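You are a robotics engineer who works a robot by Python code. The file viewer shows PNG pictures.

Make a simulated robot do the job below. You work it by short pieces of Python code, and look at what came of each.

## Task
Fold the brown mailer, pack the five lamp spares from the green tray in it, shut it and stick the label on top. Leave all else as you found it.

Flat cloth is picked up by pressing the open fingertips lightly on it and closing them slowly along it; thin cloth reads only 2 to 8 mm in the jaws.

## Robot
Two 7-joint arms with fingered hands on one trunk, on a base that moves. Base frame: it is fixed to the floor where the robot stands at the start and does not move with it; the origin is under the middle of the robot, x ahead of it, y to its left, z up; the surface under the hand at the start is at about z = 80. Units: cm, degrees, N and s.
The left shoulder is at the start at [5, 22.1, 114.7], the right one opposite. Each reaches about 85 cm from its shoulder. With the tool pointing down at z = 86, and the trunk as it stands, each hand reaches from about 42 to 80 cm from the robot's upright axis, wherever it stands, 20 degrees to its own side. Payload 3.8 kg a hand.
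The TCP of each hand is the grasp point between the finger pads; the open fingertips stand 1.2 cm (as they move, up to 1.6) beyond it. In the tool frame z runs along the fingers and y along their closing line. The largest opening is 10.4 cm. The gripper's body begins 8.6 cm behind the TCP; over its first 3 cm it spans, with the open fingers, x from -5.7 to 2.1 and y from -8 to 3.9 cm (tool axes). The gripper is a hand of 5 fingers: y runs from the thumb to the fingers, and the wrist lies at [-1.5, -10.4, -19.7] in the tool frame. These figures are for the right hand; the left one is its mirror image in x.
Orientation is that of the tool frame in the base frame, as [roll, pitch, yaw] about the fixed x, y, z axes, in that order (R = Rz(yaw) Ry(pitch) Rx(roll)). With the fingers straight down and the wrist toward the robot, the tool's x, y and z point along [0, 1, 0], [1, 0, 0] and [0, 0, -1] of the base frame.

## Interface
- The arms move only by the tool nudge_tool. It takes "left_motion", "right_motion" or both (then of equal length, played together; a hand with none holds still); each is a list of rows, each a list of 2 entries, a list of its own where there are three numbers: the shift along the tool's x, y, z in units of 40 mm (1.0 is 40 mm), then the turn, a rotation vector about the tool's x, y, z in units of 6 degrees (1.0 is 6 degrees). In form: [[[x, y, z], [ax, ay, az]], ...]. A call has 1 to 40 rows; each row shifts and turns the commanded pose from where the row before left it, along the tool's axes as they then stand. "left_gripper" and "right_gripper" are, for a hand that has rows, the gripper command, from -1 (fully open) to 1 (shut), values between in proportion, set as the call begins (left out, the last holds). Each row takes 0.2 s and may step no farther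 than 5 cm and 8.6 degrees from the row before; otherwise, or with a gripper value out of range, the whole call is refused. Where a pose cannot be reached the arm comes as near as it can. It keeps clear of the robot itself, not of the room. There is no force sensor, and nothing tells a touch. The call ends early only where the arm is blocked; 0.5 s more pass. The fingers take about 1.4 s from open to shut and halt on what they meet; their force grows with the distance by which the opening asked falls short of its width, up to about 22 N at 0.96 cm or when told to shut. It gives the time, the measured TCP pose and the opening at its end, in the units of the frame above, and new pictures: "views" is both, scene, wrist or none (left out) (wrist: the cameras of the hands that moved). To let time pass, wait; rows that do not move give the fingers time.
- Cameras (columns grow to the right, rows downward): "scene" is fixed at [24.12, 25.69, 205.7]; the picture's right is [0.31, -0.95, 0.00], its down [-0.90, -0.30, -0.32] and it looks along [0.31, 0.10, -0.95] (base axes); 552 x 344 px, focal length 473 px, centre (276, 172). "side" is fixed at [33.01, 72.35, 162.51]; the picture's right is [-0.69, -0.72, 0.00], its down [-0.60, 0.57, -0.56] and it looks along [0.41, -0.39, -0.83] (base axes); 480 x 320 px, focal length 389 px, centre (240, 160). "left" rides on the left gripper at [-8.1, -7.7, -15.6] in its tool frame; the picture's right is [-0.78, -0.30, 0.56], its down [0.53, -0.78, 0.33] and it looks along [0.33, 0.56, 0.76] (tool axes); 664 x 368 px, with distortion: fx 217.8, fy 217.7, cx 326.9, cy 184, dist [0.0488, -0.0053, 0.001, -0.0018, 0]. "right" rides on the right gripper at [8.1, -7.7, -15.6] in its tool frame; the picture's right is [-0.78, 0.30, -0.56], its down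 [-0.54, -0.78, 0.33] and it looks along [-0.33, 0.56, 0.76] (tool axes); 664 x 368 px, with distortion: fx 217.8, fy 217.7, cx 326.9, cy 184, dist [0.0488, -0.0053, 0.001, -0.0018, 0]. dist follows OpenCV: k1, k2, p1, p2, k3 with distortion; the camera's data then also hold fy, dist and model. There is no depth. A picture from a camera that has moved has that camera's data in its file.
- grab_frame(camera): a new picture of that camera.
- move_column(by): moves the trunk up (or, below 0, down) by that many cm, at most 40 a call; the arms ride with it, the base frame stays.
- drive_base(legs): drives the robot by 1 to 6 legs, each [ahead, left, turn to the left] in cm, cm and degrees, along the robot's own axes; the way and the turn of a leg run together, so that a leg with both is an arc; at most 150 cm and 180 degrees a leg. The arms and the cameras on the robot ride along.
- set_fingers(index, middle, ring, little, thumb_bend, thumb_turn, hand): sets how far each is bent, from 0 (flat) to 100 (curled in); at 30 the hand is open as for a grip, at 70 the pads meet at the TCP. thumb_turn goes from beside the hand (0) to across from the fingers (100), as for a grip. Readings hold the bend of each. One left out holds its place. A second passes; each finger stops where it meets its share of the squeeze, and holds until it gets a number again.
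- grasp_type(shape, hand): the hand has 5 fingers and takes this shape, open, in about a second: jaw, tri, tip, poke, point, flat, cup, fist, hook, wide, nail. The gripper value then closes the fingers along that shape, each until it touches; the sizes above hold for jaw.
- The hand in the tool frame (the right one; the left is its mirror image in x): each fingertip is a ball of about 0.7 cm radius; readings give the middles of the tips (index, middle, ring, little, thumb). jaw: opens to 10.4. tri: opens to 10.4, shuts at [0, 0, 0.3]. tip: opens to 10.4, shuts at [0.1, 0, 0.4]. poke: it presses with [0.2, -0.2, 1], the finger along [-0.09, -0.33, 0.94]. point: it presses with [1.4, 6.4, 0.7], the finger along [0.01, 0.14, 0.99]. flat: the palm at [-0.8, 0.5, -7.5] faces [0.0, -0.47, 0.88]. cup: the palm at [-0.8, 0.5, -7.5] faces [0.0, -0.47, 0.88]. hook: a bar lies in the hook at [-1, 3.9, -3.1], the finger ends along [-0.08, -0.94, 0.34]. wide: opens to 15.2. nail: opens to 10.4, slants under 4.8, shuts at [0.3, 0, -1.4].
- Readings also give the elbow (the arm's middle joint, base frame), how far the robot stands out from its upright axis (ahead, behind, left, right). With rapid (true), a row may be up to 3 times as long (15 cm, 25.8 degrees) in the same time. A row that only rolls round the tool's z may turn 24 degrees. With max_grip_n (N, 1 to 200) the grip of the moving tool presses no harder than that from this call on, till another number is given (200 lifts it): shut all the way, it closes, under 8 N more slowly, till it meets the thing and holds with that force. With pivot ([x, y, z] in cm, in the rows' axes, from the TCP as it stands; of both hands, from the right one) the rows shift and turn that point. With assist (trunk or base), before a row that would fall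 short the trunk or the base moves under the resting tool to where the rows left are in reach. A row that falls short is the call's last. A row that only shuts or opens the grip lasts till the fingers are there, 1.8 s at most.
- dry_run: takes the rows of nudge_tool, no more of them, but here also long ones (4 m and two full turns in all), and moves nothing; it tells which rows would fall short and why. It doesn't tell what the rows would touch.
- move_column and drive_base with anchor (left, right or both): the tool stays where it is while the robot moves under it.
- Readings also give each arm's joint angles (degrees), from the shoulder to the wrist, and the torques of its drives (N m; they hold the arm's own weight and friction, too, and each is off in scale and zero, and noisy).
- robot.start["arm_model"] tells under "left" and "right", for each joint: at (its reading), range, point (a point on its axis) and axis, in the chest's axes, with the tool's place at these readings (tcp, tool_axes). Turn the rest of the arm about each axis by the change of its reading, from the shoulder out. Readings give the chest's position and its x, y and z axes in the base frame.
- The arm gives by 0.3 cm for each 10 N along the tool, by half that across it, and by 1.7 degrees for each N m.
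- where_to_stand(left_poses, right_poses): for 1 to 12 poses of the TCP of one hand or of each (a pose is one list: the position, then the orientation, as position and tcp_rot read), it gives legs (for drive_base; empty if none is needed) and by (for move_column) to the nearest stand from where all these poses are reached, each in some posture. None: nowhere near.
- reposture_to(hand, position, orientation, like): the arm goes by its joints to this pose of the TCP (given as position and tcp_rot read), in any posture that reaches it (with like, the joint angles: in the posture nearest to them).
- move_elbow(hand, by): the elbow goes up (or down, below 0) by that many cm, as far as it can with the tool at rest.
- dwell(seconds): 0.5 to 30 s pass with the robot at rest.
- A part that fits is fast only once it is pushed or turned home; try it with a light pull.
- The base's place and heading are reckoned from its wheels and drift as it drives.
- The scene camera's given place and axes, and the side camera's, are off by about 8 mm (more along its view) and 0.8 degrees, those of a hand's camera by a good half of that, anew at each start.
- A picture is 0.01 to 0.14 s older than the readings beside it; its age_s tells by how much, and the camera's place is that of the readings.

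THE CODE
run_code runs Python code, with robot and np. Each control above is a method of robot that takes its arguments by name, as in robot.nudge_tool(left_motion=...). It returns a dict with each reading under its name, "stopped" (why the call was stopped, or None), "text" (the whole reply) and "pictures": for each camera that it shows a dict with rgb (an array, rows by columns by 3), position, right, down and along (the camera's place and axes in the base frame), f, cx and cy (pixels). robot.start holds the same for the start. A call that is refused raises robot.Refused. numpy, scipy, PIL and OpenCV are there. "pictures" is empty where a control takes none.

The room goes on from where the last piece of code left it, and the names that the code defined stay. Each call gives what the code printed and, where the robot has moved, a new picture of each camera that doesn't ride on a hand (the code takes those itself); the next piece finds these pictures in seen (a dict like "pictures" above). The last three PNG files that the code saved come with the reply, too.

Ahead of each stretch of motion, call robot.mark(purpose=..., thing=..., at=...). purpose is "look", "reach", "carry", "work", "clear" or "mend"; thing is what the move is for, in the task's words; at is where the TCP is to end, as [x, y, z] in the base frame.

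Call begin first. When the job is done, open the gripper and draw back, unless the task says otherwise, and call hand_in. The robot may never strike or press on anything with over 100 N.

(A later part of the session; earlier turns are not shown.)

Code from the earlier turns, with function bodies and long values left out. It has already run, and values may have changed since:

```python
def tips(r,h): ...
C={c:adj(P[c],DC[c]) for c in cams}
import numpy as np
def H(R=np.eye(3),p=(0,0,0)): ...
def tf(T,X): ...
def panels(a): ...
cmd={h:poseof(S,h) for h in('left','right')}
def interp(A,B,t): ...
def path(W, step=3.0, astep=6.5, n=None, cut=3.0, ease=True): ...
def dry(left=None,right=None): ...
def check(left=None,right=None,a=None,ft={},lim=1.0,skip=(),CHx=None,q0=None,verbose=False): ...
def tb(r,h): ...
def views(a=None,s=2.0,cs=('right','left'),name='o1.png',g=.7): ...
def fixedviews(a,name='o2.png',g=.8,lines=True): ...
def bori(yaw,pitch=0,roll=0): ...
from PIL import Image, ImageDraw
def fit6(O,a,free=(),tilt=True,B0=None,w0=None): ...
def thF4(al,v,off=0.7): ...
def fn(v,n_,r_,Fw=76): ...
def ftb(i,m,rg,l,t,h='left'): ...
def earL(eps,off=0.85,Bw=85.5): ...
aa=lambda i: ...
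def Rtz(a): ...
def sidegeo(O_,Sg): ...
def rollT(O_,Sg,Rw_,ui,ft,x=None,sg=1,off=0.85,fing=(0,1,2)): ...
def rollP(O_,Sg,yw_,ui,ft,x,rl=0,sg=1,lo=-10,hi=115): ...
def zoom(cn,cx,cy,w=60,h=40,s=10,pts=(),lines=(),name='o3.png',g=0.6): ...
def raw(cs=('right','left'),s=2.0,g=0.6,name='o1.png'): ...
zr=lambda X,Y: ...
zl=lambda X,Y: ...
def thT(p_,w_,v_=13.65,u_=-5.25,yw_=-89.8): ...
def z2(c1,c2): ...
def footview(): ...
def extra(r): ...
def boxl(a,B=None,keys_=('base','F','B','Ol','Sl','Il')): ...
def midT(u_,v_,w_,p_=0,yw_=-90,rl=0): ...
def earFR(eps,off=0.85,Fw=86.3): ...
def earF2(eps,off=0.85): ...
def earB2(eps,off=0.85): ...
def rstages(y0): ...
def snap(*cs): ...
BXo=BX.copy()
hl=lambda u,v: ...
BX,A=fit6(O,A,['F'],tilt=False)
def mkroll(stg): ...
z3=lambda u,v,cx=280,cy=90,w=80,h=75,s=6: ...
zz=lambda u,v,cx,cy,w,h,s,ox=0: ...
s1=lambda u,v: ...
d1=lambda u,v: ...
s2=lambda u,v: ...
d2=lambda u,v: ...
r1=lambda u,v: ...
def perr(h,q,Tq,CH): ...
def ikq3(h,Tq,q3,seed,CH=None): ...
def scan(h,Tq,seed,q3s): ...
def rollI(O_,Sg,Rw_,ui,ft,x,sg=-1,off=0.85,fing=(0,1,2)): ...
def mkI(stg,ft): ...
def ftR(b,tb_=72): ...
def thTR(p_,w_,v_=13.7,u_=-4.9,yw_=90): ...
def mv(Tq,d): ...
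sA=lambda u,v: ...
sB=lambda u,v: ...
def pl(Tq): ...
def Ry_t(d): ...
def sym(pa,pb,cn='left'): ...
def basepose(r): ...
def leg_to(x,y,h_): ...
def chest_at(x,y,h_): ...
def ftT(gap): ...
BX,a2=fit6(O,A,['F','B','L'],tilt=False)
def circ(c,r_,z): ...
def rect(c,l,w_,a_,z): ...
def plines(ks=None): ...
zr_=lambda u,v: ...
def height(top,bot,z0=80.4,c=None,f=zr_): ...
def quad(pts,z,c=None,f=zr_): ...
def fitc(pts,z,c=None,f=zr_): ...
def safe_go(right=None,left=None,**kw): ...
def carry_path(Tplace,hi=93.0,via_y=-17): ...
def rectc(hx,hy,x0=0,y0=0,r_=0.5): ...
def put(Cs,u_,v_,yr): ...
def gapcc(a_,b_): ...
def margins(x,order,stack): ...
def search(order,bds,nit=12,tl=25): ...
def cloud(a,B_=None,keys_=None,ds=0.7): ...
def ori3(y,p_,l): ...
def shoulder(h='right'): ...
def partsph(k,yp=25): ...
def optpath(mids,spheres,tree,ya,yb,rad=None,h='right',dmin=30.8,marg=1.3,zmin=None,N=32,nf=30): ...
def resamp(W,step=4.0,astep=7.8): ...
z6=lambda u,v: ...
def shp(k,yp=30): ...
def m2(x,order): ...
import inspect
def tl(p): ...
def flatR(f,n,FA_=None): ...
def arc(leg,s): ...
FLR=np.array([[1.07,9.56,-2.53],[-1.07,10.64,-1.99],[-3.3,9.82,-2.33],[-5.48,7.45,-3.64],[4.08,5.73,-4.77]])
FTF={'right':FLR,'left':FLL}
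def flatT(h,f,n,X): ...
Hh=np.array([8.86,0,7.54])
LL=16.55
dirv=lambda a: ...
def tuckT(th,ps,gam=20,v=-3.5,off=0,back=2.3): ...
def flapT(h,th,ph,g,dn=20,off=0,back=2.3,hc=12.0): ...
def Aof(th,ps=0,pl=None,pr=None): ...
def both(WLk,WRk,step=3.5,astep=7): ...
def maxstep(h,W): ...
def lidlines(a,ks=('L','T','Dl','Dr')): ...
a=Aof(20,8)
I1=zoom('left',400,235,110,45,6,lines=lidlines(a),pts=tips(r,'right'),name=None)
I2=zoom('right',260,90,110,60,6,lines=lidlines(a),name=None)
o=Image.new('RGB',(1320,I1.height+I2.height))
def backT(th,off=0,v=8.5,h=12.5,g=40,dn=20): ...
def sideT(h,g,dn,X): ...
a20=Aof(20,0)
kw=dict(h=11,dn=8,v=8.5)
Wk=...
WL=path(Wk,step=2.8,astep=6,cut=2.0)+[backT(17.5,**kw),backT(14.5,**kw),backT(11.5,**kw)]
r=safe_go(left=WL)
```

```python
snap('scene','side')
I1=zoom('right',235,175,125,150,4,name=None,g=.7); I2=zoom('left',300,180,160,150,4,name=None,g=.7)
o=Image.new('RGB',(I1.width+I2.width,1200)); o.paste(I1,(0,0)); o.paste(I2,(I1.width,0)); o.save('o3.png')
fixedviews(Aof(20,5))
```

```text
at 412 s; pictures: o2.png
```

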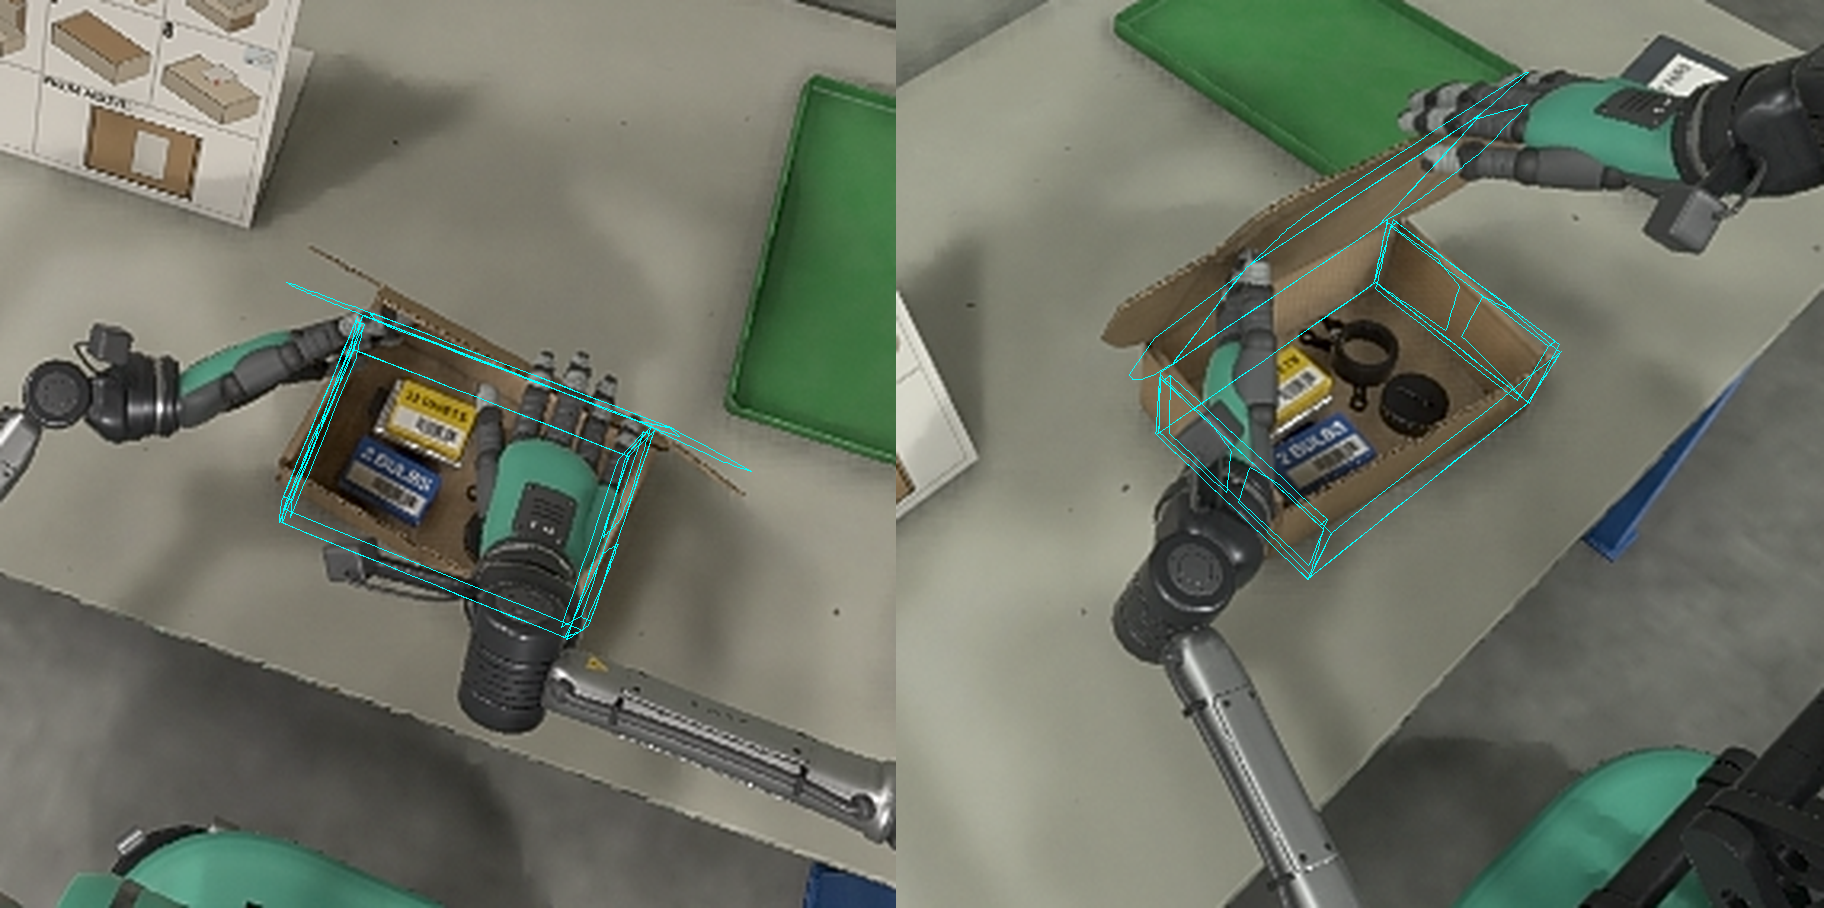

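```python
zoom('right',255,175,145,150,4,name='o1.png',g=.7); zoom('left',300,180,160,150,4,name='o3.png',g=.7)
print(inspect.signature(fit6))
for k in ['h2','hl','sc2','sv']: print(k, globals()[k](100,100) if k!='hl' else globals()[k](100,836))
pn=panels(A); print({k:np.round(pn[k][0][:3,3],1).tolist() for k in ['F','B','L','T','Dl']})
for k,(u_,v_) in [('F',(-15.85,12.55)),('F',(-8.45,12.55)),('L',(32.55,11.45)),('Dl',(29.6,18.15)),('T',(39.5,9.6))]: print(k,np.round(tf(pn[k][0],np.array([u_,v_,0.])),2))
```

```text
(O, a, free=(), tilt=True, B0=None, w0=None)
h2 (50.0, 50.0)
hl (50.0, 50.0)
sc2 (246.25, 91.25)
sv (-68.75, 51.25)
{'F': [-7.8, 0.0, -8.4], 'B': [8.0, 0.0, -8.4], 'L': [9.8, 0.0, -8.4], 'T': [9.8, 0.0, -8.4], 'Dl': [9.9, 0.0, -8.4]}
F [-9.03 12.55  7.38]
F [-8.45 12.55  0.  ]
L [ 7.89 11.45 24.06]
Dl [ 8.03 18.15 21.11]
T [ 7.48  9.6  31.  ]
at 412 s; pictures: o1.png, o3.png
```

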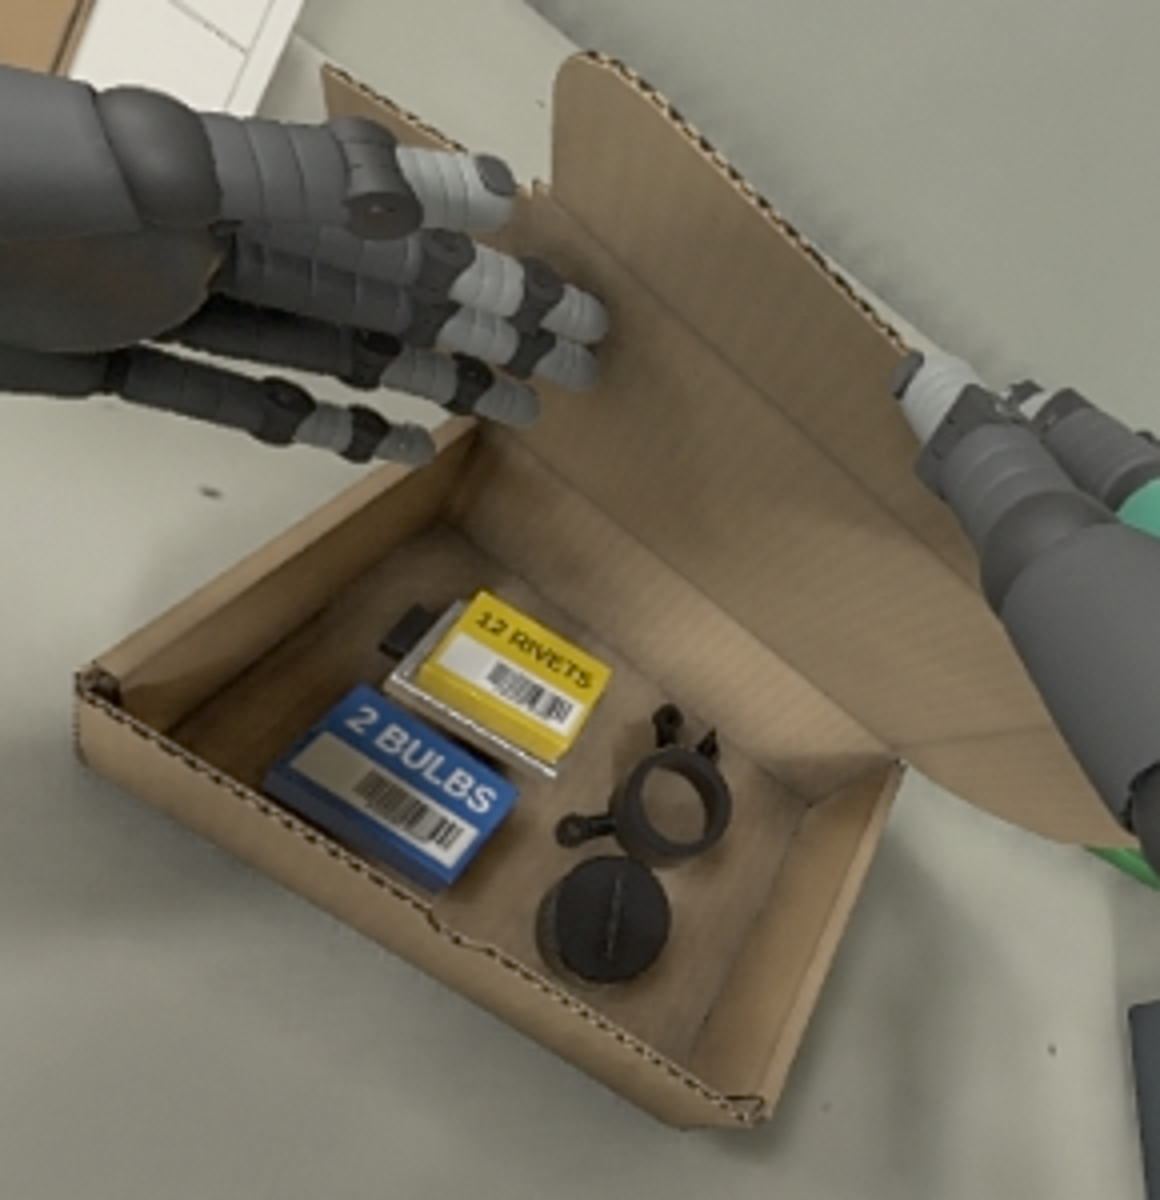

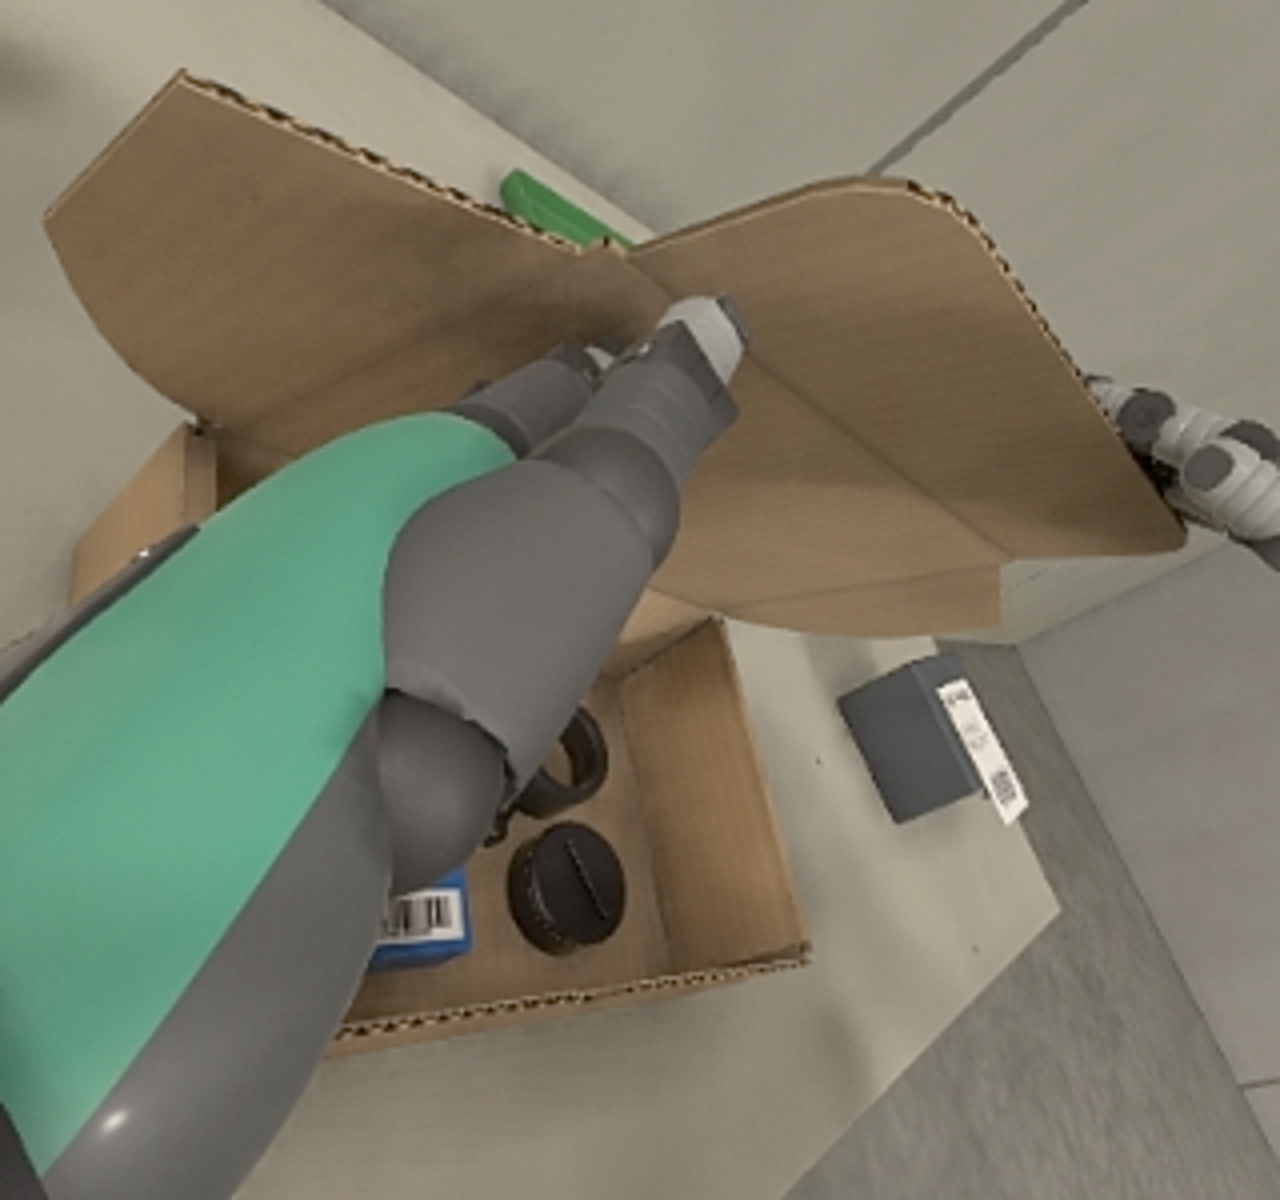

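```python
zr=lambda x,y:(110+x/4-0.5,25+y/4-0.5); zl=lambda x,y:(140+x/4-0.5,30+y/4-0.5)
cR=C['right']; cL=C['left']
O=[(cR,zr(85,692),'F',-15.85,12.55),(cR,zr(750,1120),'F',-15.85,-12.55),(cR,zr(88,763),'F',-8.45,12.55),(cR,zr(684,1126),'F',-8.45,-12.55),(cR,zr(893,748),'L',16,-11.45),(cR,zr(537,185),'L',32.55,11.45),(cR,zr(327,68),'Dl',29.6,18.15),(cR,zr(610,62),'T',39.5,9.3),
 (cL,zl(183,75),'Dl',29.6,18.15),(cL,zl(46,218),'Dl',23.3,18.15),(cL,zl(607,245),'L',32.55,11.45),(cL,zl(1003,562),'L',32.55,-11.45),(cL,zl(1000,622),'Dr',29.6,-18.15),(cL,zl(803,962),'F',-15.85,-12.55),(cL,zl(950,205),'T',39.5,9.3),(cL,zl(205,428),'B',16,12.55)]
BXn,an=fit6(O,Aof(20,3),free=('L','T','Dl','Dr'),tilt=True)
print(np.round(BXn,2),an)
BXo=BX; BX=BXn; views(an); fixedviews(an); BX=BXo
```

```text
Traceback (most recent call last):
  File "code277", line 6, in <module>
    BXn,an=fit6(O,Aof(20,3),free=('L','T','Dl','Dr'),tilt=True)
           ~~~~^^^^^^^^^^^^^^^^^^^^^^^^^^^^^^^^^^^^^^^^^^^^^^^^
  File "code100", line 16, in fit6
    s=lsq(f,[B0[0,3],B0[1,3],y0,0,0,0]+[a.get(k,0) for k in free],loss='soft_l1',f_scale=0.2)
  File "code100", line 11, in f
    X=tf(B_@Pn[pn][0],np.array([[u_,v_,0.]]))[0]; c=C[cn]
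                                                    ~^^^^
TypeError: unhashable type: 'dict'
at 412 s; pictures: none, as the robot has not moved
```

```python
O=[('right' if o[0] is cR else 'left',)+o[1:] for o in O]
BXn,an=fit6(O,Aof(20,3),free=('L','T','Dl','Dr'),tilt=True)
print(np.round(BXn,2),an)
BXo=BX; BX=BXn; views(an); fixedviews(an); BX=BXo
```

```text
fit [ 62.15  17.28 -12.28  -0.44   0.58  -0.16  25.3    6.61  -0.15   6.3 ] ('L', 'T', 'Dl', 'Dr')
 res [[-0.2, -0.1], [0.1, 0.1], [0.2, 0.2], [-0.8, -0.1], [-0.4, -0.2], [0.0, 0.3], [-0.1, 0.3], [0.5, 0.6], [-0.1, -0.1], [0.1, -0.1], [-0.1, -0.1], [0.4, -0.1], [0.2, 0.0], [0.3, 0.0], [0.1, 0.0], [-0.3, -0.4]]
[[ 0.98  0.21  0.01 62.15]
 [-0.21  0.98  0.01 17.28]
 [-0.01 -0.01  1.   80.04]
 [ 0.    0.    0.    1.  ]] {'B': np.float64(86.87268058570628), 'L': np.float64(25.303735860819742), 'Dr': np.float64(6.299253453066655), 'Dl': np.float64(-0.15136647603770398), 'Bl': 90, 'Br': 88, 'F': 85.5, 'Fl': 90, 'Fr': 85, 'Ol': 89, 'Il': 180, 'Or': 89.5, 'Ir': 180, 'T': np.float64(6.611257831610342)}
at 412 s; pictures: o1.png, o2.png
```

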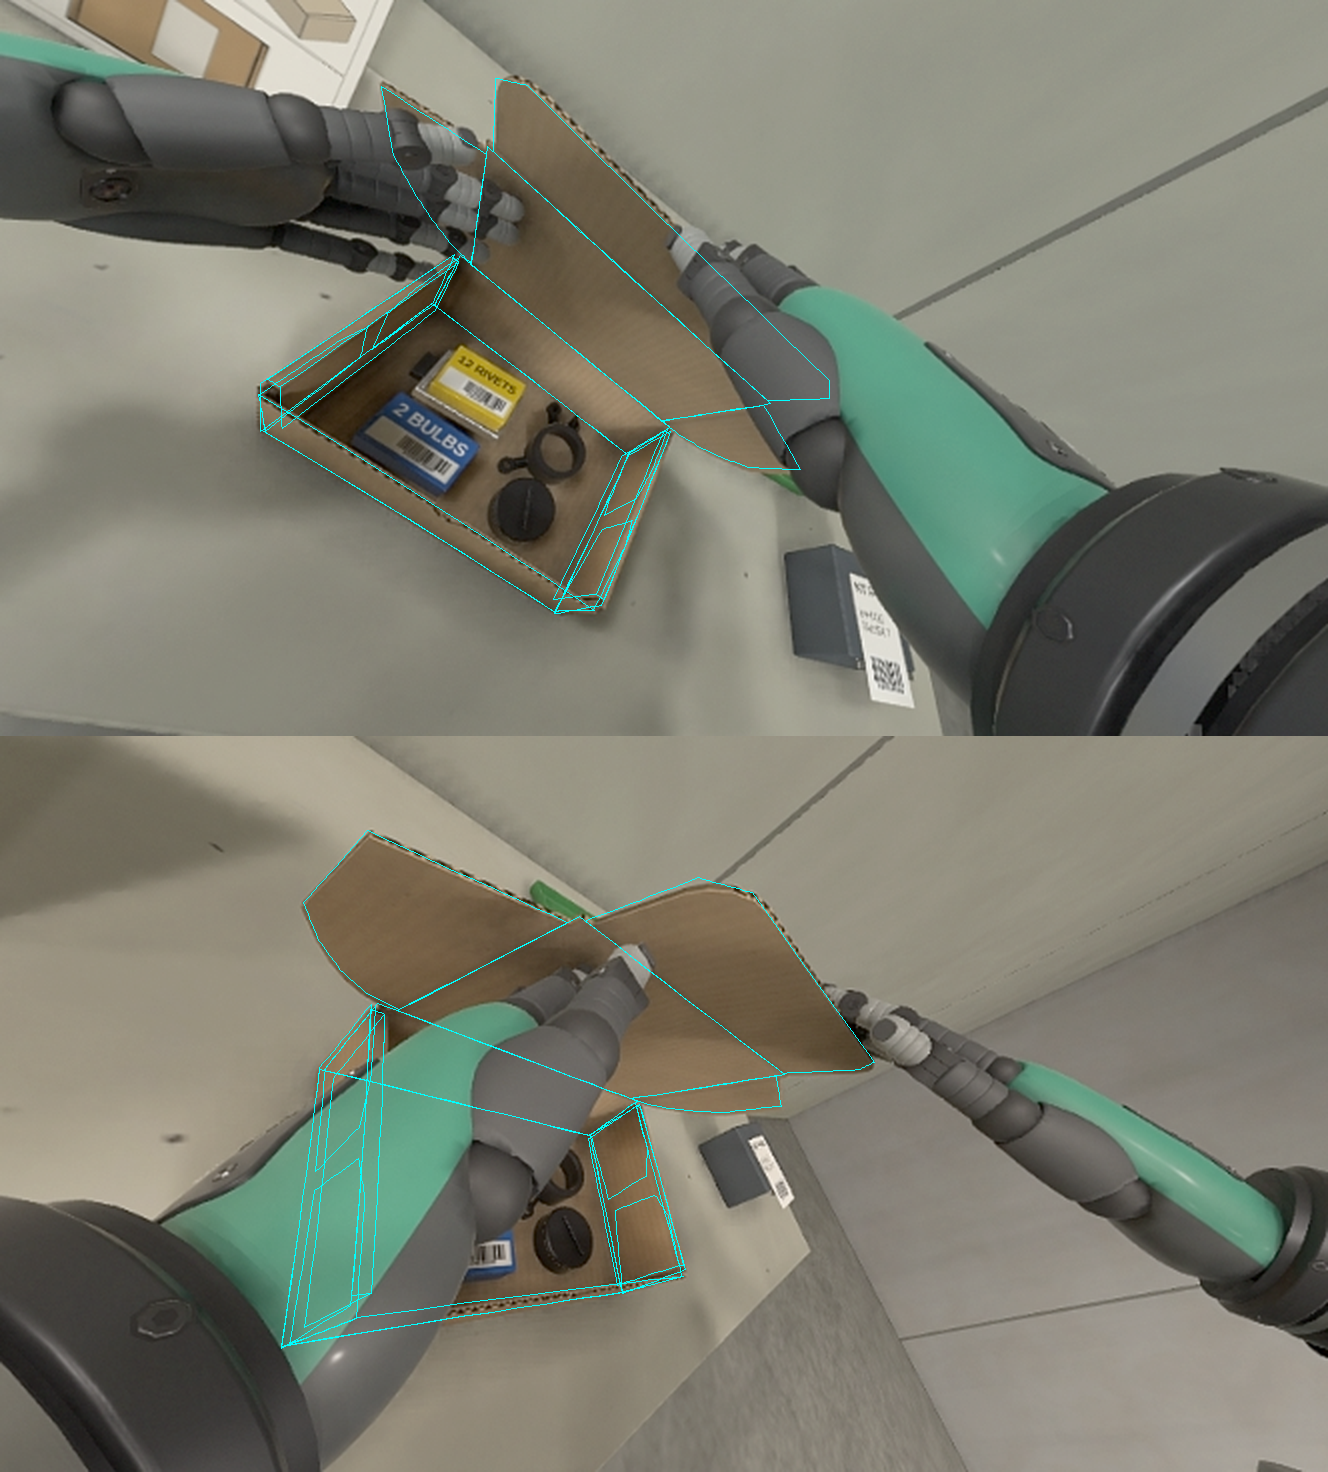

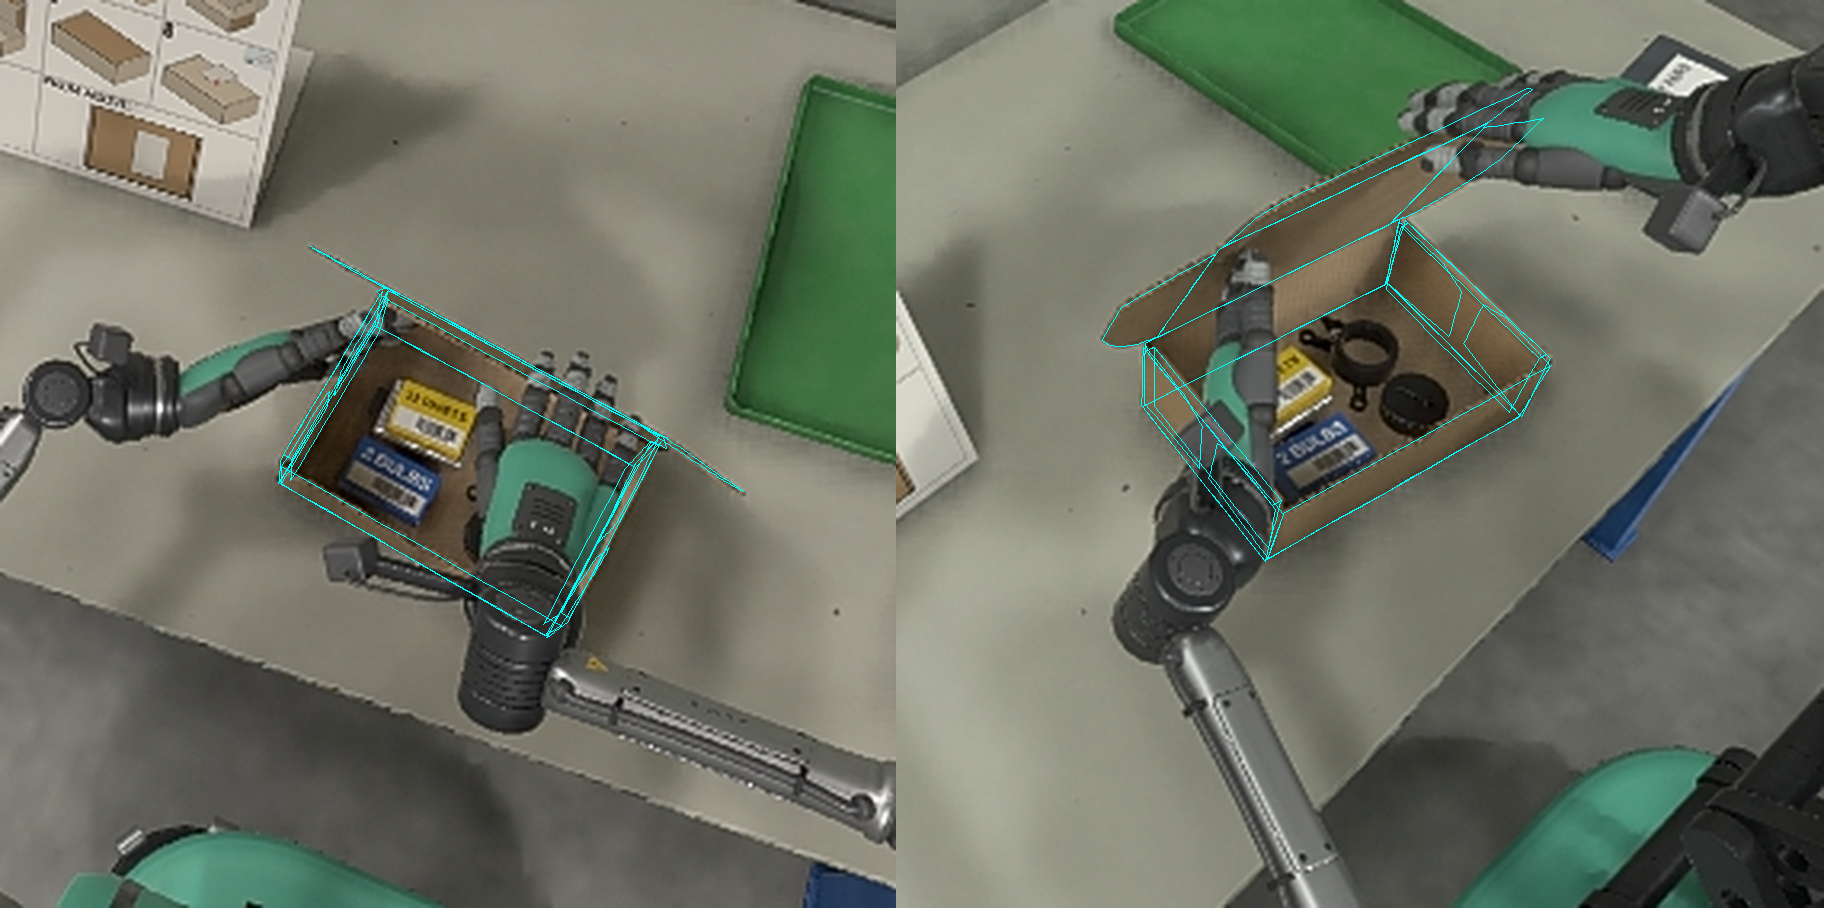

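```python
BX,an=fit6(O,an,free=('L','T','Dl','Dr'),tilt=False)
print(np.round(BX,2)); A=dict(an); A['L']=8; A['T']=0
def pinT(th,ps,pitch,d=4.5,v=-1.0,up=0):
    R_=bori(0,pitch); X=Hh+LL*dirv(th)+(d+up)*dirv(th+ps)+[0,v,0]
    return H(R_,tf(BX,X)-R_@np.array([0,0,0.3]))
def sideR(h,gam,dn):
    m=-1 if h=='right' else 1; ui=np.array([0,-m,0.]); u=np.array([1.,0,0]); g_=np.radians(gam); d_=np.radians(dn)
    z=(np.cos(g_)*ui+np.sin(g_)*u)*np.cos(d_)+np.array([0,0,-np.sin(d_)]); y=np.cos(g_)*u-np.sin(g_)*ui
    return BX[:3,:3]@np.c_[np.cross(y,z),y,z]
def flapF(h,th,ph):
    m=-1 if h=='right' else 1; eh=dirv(th); en=dirv(th+90); ev=np.array([0,m,0.]); p_=np.radians(ph)
    return Hh+11.45*ev,eh,ev*np.cos(p_)+en*np.sin(p_),-en*np.cos(p_)+ev*np.sin(p_)
def fpin(h,th,ph,gam,dn=20,s=4.5,hc=11.3):
    o,eh,ef,eo=flapF(h,th,ph); R_=sideR(h,gam,dn); return H(R_,tf(BX,o+hc*eh+s*ef)-R_@np.array([0,0,0.3]))
TLw=fpin('left',6,0,15,s=9.0); TRw=pinT(6,0,20,up=4.6)
FT3={'right':ftT(10.4),'left':ftT(10.4)*[-1,1,1]}
WRk=[cmd['right'],mv(interp(cmd['right'],TRw,0.35),[0,0,0.3]),TRw]
WLk=[cmd['left'],mv(interp(cmd['left'],TLw,0.55),[-3.0,1.5,0]),TLw]
WL,WR=both(WLk,WRk,3.0,6.5)
print(len(WL),maxstep('left',WL),maxstep('right',WR))
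for Tq in WR: print(np.round(tf(np.linalg.inv(BX),tf(Tq,FLR[1])),1),end=' ')
print(); print(dry(left=WL,right=WR)[:50])
check(WL,None,Aof(22,6),ft={'left':FT3['left'],'right':FLR},lim=2); check(WL,WR,Aof(6,0),ft={'left':FT3['left'],'right':FLR},lim=2)
SEQ=[(6,0,20),(7,8,34),(7,17,46),(7,28,57),(6.5,40,66),(6,53,73),(5,66,79),(4,79,84),(3,92,88),(2,104,91),(1,115,93)]
WT=resamp([pinT(*s) for s in SEQ],2.0,7.0)
print(dry(right=WR+[pinT(6,0,20)]+WT)[:400])
```

```text
fit [ 62.22  17.39 -12.03   0.     0.    -0.    25.25   6.15   1.27   6.04] ('L', 'T', 'Dl', 'Dr')
 res [[-0.4, -0.1], [0.0, 0.1], [0.1, 0.0], [-0.8, -0.3], [-0.4, -0.3], [0.0, 0.2], [-0.4, 0.0], [0.6, 0.4], [0.1, -0.0], [0.2, -0.1], [0.1, -0.1], [0.5, -0.1], [0.3, 0.0], [0.2, 0.0], [0.5, 0.0], [-0.2, -0.7]]
[[ 0.98  0.21  0.   62.22]
 [-0.21  0.98  0.   17.39]
 [ 0.    0.    1.   80.2 ]
 [ 0.    0.    0.    1.  ]]
9 (np.float64(2.8), np.float64(4.0)) (np.float64(2.3), np.float64(2.0))
[ 3.3 -3.4 28.9] [ 4.8 -3.3 30.2] [ 6.6 -3.1 31.7] [ 8.3 -2.9 33.2] [10.1 -2.7 34.7] [11.9 -2.5 36.1] [13.7 -2.3 37.5] [14.9 -2.1 38.4] [15.4 -2.1 38.8] 
every row is in reach
left fingertips at the last 
rows 9 ik err {'left': np.float64(0.0), 'right': np.float64(0.0)} end q {'left': [48, 46, -19, 66, 111, -55, 12], 'right': [127, 14, -101, 109, 71, -82, 98]}
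  l Dl/index -0.76@3; l Dl/middle -0.54@3; l Dl/index_tip -0.40@3; l Dl/middle_tip -0.36@3; r T/little_tip -0.28@8; r T/ring -0.27@0; r T/index -0.24@8; r T/middle -0.07@8; r T/little 0.13@0; r T/index_tip 0.46@0; l L/index_tip 0.99@2; r T/ring_tip 1.17@0; l Dl/thumb_tip 1.38@8; r T/middle_tip 1.55@8; l Dl/thumb 1.71@8; l L/index 1.80@2; l L/middle_tip 1.82@2
rows 9 ik err {'left': np.float64(0.0), 'right': np.float64(0.0)} end q {'left': [48, 46, -19, 66, 111, -55, 12], 'right': [128, 3, -103, 78, 64, -79, 87]}
  r T/middle_tip 0.06@2; l Dl/index_tip 0.32@4; r T/ring_tip 0.35@2; l Dl/middle_tip 0.53@5; l Dl/index 0.67@5; l Dl/middle 0.70@4; r T/index_tip 0.89@2; r T/middle 0.98@2; r T/ring 1.42@2
every row is in reach
right fingertips at the last pose, as now bent (base frame): [[63.4, 17.4, 111.8], [63.3, 15.2, 112.8], [62.6, 13.1, 111.9], [61.0, 11.2, 109.7], [62.0, 20.7, 107.8]]
at 412 s; pictures: scene, side
```

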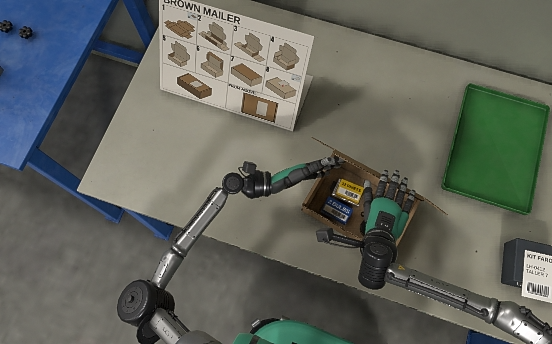

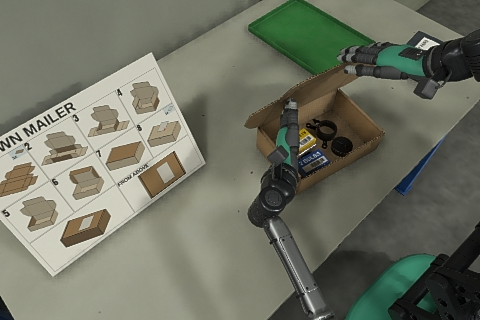

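```python
ub=BX[:3,0]; vb=BX[:3,1]
ml=interp(cmd['left'],TLw,0.6); ml[:3,3]=cmd['left'][:3,3]+11.3*vb+1.0*ub
WL,WR=both([cmd['left'],ml,TLw],WRk,3.0,6.5)
print(len(WL),maxstep('left',WL),maxstep('right',WR))
check(WL,None,Aof(22,6),ft={'left':FT3['left'],'right':FLR},lim=1.5,skip=('T',))
robot.mark(purpose='mend',thing='change to a pinch on the tuck of the lid',at=[round(float(v),1) for v in TRw[:3,3]])
r=robot.grasp_type(shape='tri',hand='left'); last=r
r=safe_go(left=WL,right=WR)
r=robot.grasp_type(shape='tri',hand='right'); last=r
snap('right','left','scene','side'); views(Aof(6,0))
print(r['right_fingertips'],r['left_fingertips'])
```

```text
10 (np.float64(2.9), np.float64(4.0)) (np.float64(2.0), np.float64(1.8))
rows 10 ik err {'left': np.float64(0.0), 'right': np.float64(0.0)} end q {'left': [48, 46, -19, 66, 110, -56, 12], 'right': [127, 14, -101, 109, 70, -82, 98]}
  l Dl/index_tip 0.47@4; l Dl/middle_tip 1.08@4; l Dl/index 1.36@4; l Dl/thumb_tip 1.38@9
>> None ["left joints allow a turn about the tool's z of: [50.0, -90.0]", "right joints allow a turn about the tool's z of: [50.0, -120.0]"]
left [73.86, 36.26, 98.96] [179.9, 70.1, 92.8] off [-0.12  0.19 -0.12] 0.1 gap 9.81 q [49, 48, -23, 67, 114, -54, 12]
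right [67.8, 15.2, 113.68] [159.9, 0.0, 78.0] off [-0.15  0.05  0.15] 0.1 gap 0.0 q [132, 3, -106, 78, 68, -76, 88]
[[0.99, 6.13, 0.16], [-0.87, 6.07, 0.43], [-2.51, -0.81, -4.97], [-3.54, -0.82, -5.63], [0.9, -5.28, 0.36]] [[-0.89, 5.95, 0.25], [0.97, 5.94, 0.36], [2.49, -0.7, -5.45], [3.72, -0.81, -6.11], [0.04, -6.02, 0.09]]
at 417 s; pictures: scene, side, o1.png
```

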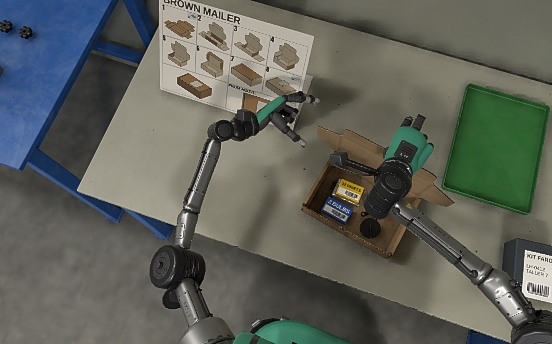

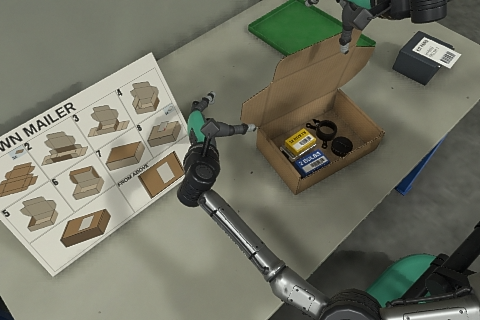

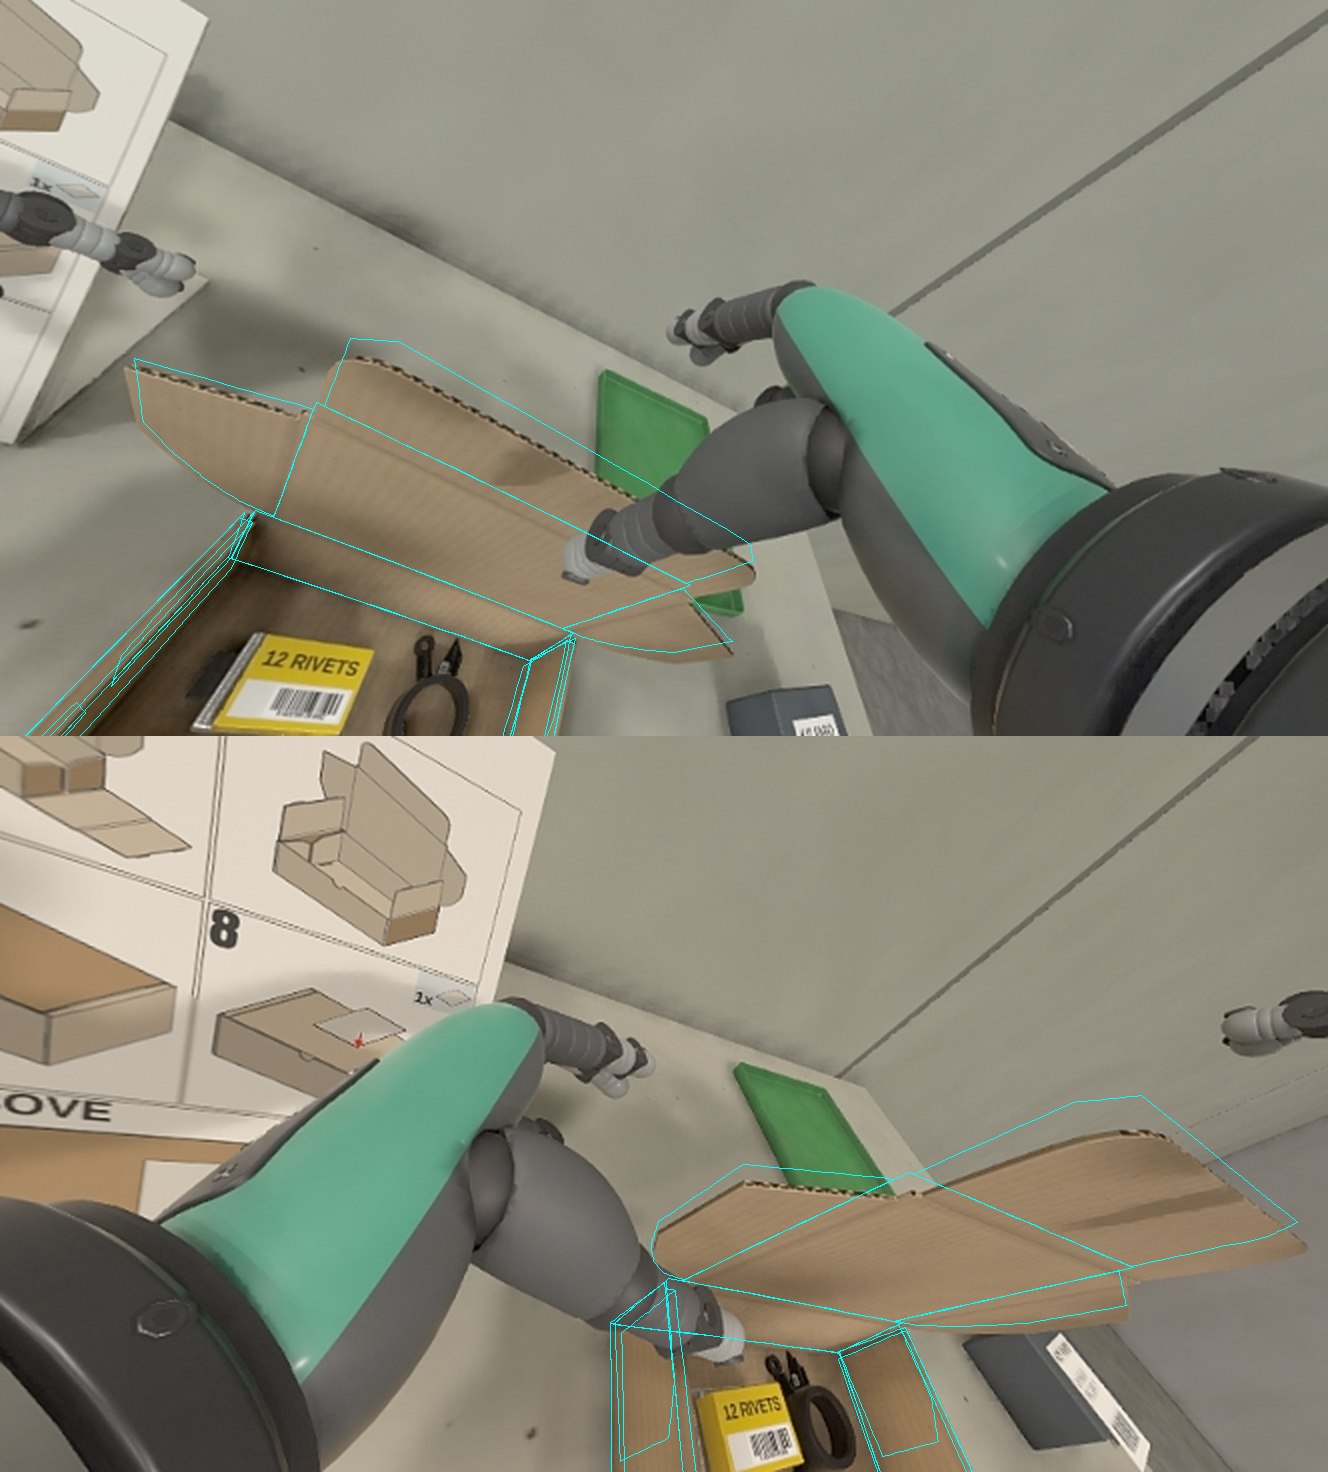

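```python
A=Aof(9.5,0)
Tp=pinT(9.5,0,24)
W=[interp(cmd['right'],Tp,s) for s in (0.35,0.7,1.0)]+[Tp]*4
robot.mark(purpose='reach',thing='tuck of the mailer lid',at=[round(float(v),1) for v in Tp[:3,3]])
r=safe_go(right=W,rg=1,max_grip_n=200)
snap('right','left'); views(A)
print(r['right_fingertips'],r['right_finger_gap'],tb(r,'right'))
```

```text
>> None ["right joints allow a turn about the tool's z of: [60.0, -140.0]"]
left [73.81, 36.25, 98.97] [180.0, 70.1, 92.8] off [-0.17  0.18 -0.11] 0.2 gap 9.81 q [49, 48, -23, 67, 114, -54, 12]
right [66.95, 15.25, 108.85] [155.8, -0.2, 78.1] off [-0.21 -0.07  0.07] 0.3 gap 7.07 q [130, 3, -111, 86, 61, -76, 99]
[[0.88, 2.62, 0.36], [-0.95, 3.35, 0.45], [-2.52, -0.74, -5.65], [-3.58, -0.79, -6.19], [0.04, -5.52, 0.3]] 7.07 [[ 7.61 -0.23 29.4 ]
 [ 8.32 -2.06 29.61]
 [ 2.09 -3.65 33.49]
 [ 1.82 -4.72 33.96]
 [ 0.16 -1.07 26.11]]
at 420 s; pictures: scene, side, o1.png
```

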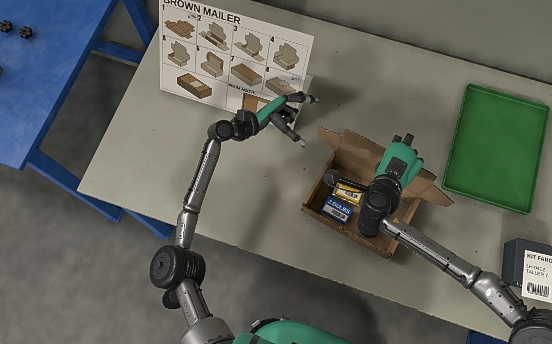

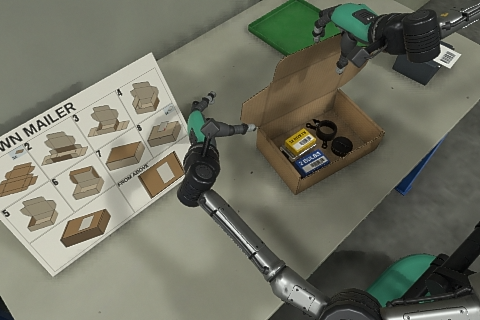

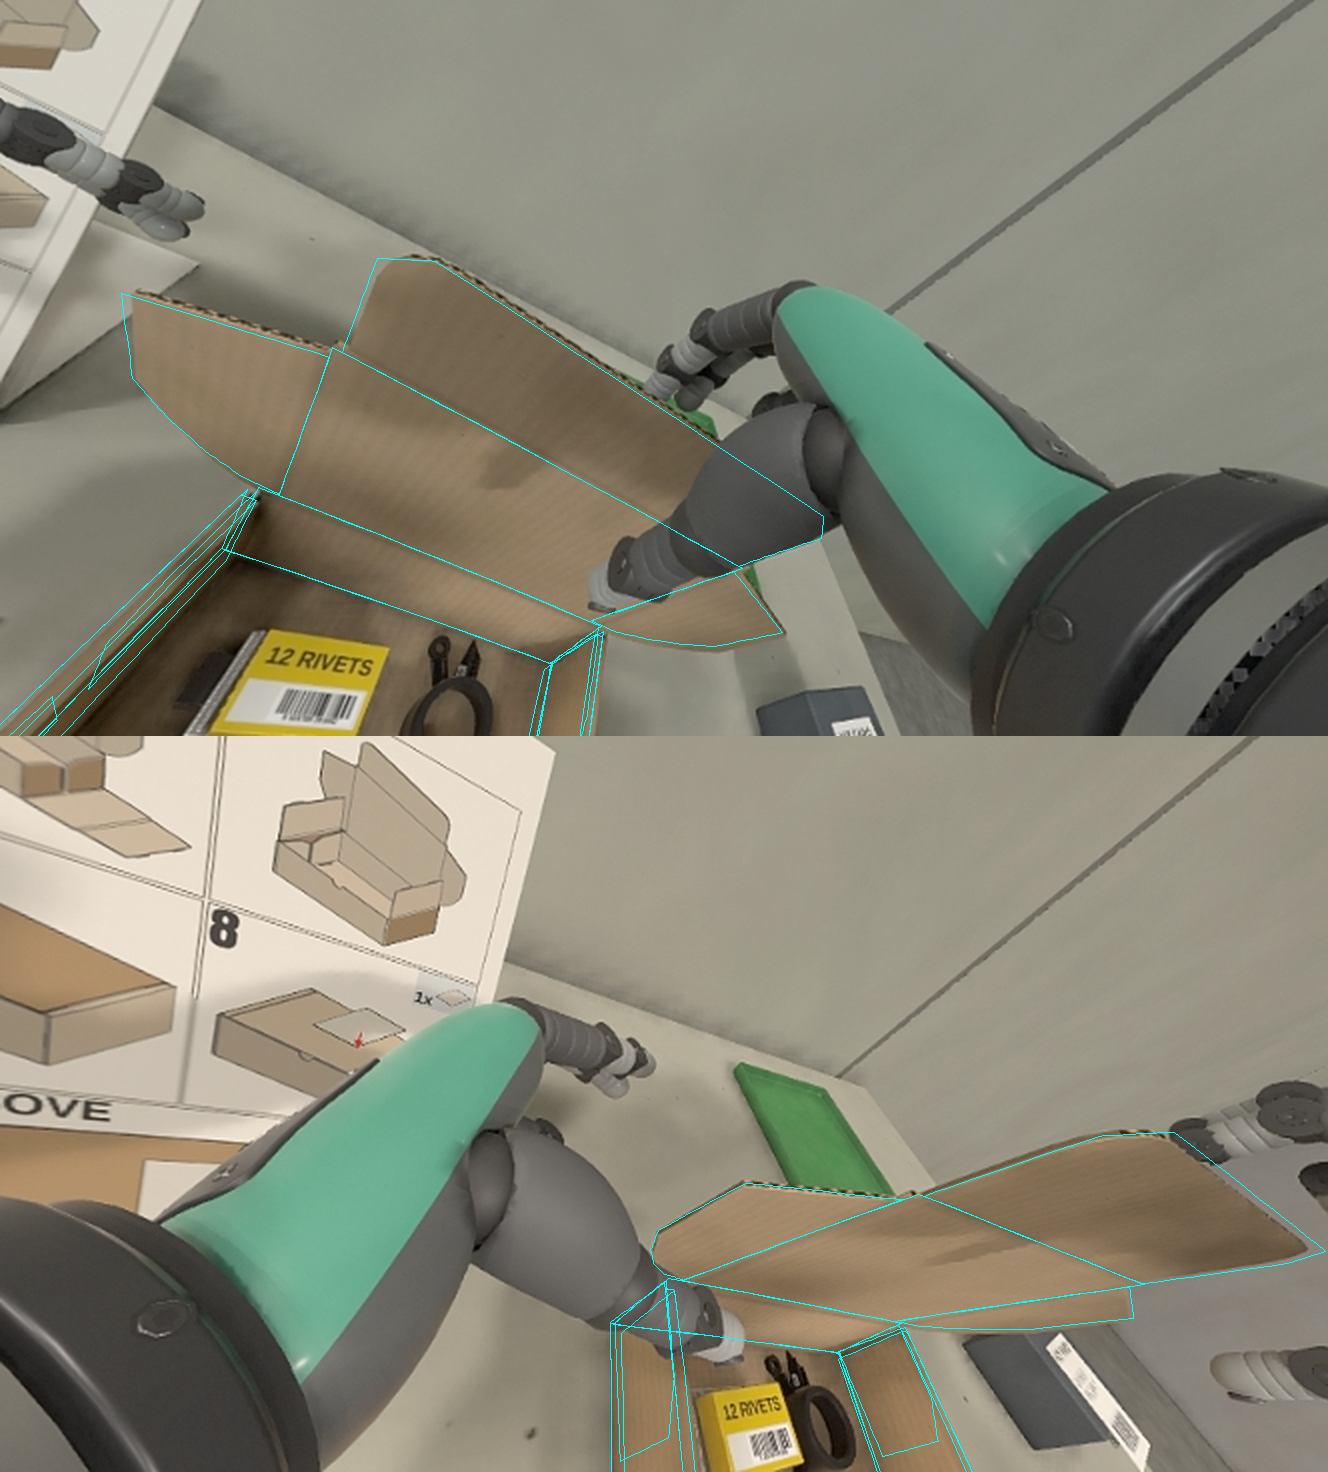

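```python
g=robot.grab_frame(camera='right'); print(g['text'][:900])
print(r['text'][:1500])
snap('right','left'); views(A)
```

```text
taken
time_s: 419.3
left_position: [73.81, 36.25, 98.97]
left_tcp_rot: [180.0, 70.1, 92.8]
left_finger_gap: 9.81
left_shape: tri
left_bend: [30.0, 30.0, 95.0, 96.0, 34.0, 97.0]
left_fingertips: [[-0.89, 5.95, 0.25], [0.97, 5.94, 0.36], [2.49, -0.7, -5.45], [3.72, -0.81, -6.11], [0.04, -6.02, 0.09]]
left_joint angles: [48.9, 48.4, -23.0, 67.1, 114.5, -53.5, 11.8]
left_joint torques: [11.24, 9.88, 6.6, 6.37, 0.64, 0.38, -0.13]
left_elbow: [29.7, 52.63, 100.93]
right_position: [66.95, 15.25, 108.85]
right_tcp_rot: [155.8, -0.2, 78.1]
right_finger_gap: 7.07
right_shape: tri
right_bend: [55.0, 50.0, 95.0, 96.0, 33.0, 98.0]
right_fingertips: [[0.88, 2.62, 0.36], [-0.95, 3.35, 0.45], [-2.52, -0.74, -5.65], [-3.58, -0.79, -6.19], [0.04, -5.52, 0.3]]
right_joint angles: [130.0, 2.6, -111.4, 86.2, 60.9, -75.5, 99.1]
right_joint torques: [17.08, 6.08, 5.91, -3.55, -0.7, -0.14, 0.2]
right_elbow: [36.07, -11.71, 129.3]
right joints allow a turn about the tool's z of: [60.0, -140.0]
trunk travel left (down, up): [-22.5, 23.1]
robot x, y, heading: [6.72, 10.66, -3.5]
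stands out: [72.7, 36.3, 53.5, 32.6]
chest position: [7.93, 10.69, 115.29]
chest axes: [[0.9882, -0.0598, -0.1411], [0.0604, 0.9982, -0.0001], [0.1408, -0.0084, 0.99]]
at 422 s; pictures: o1.png
```

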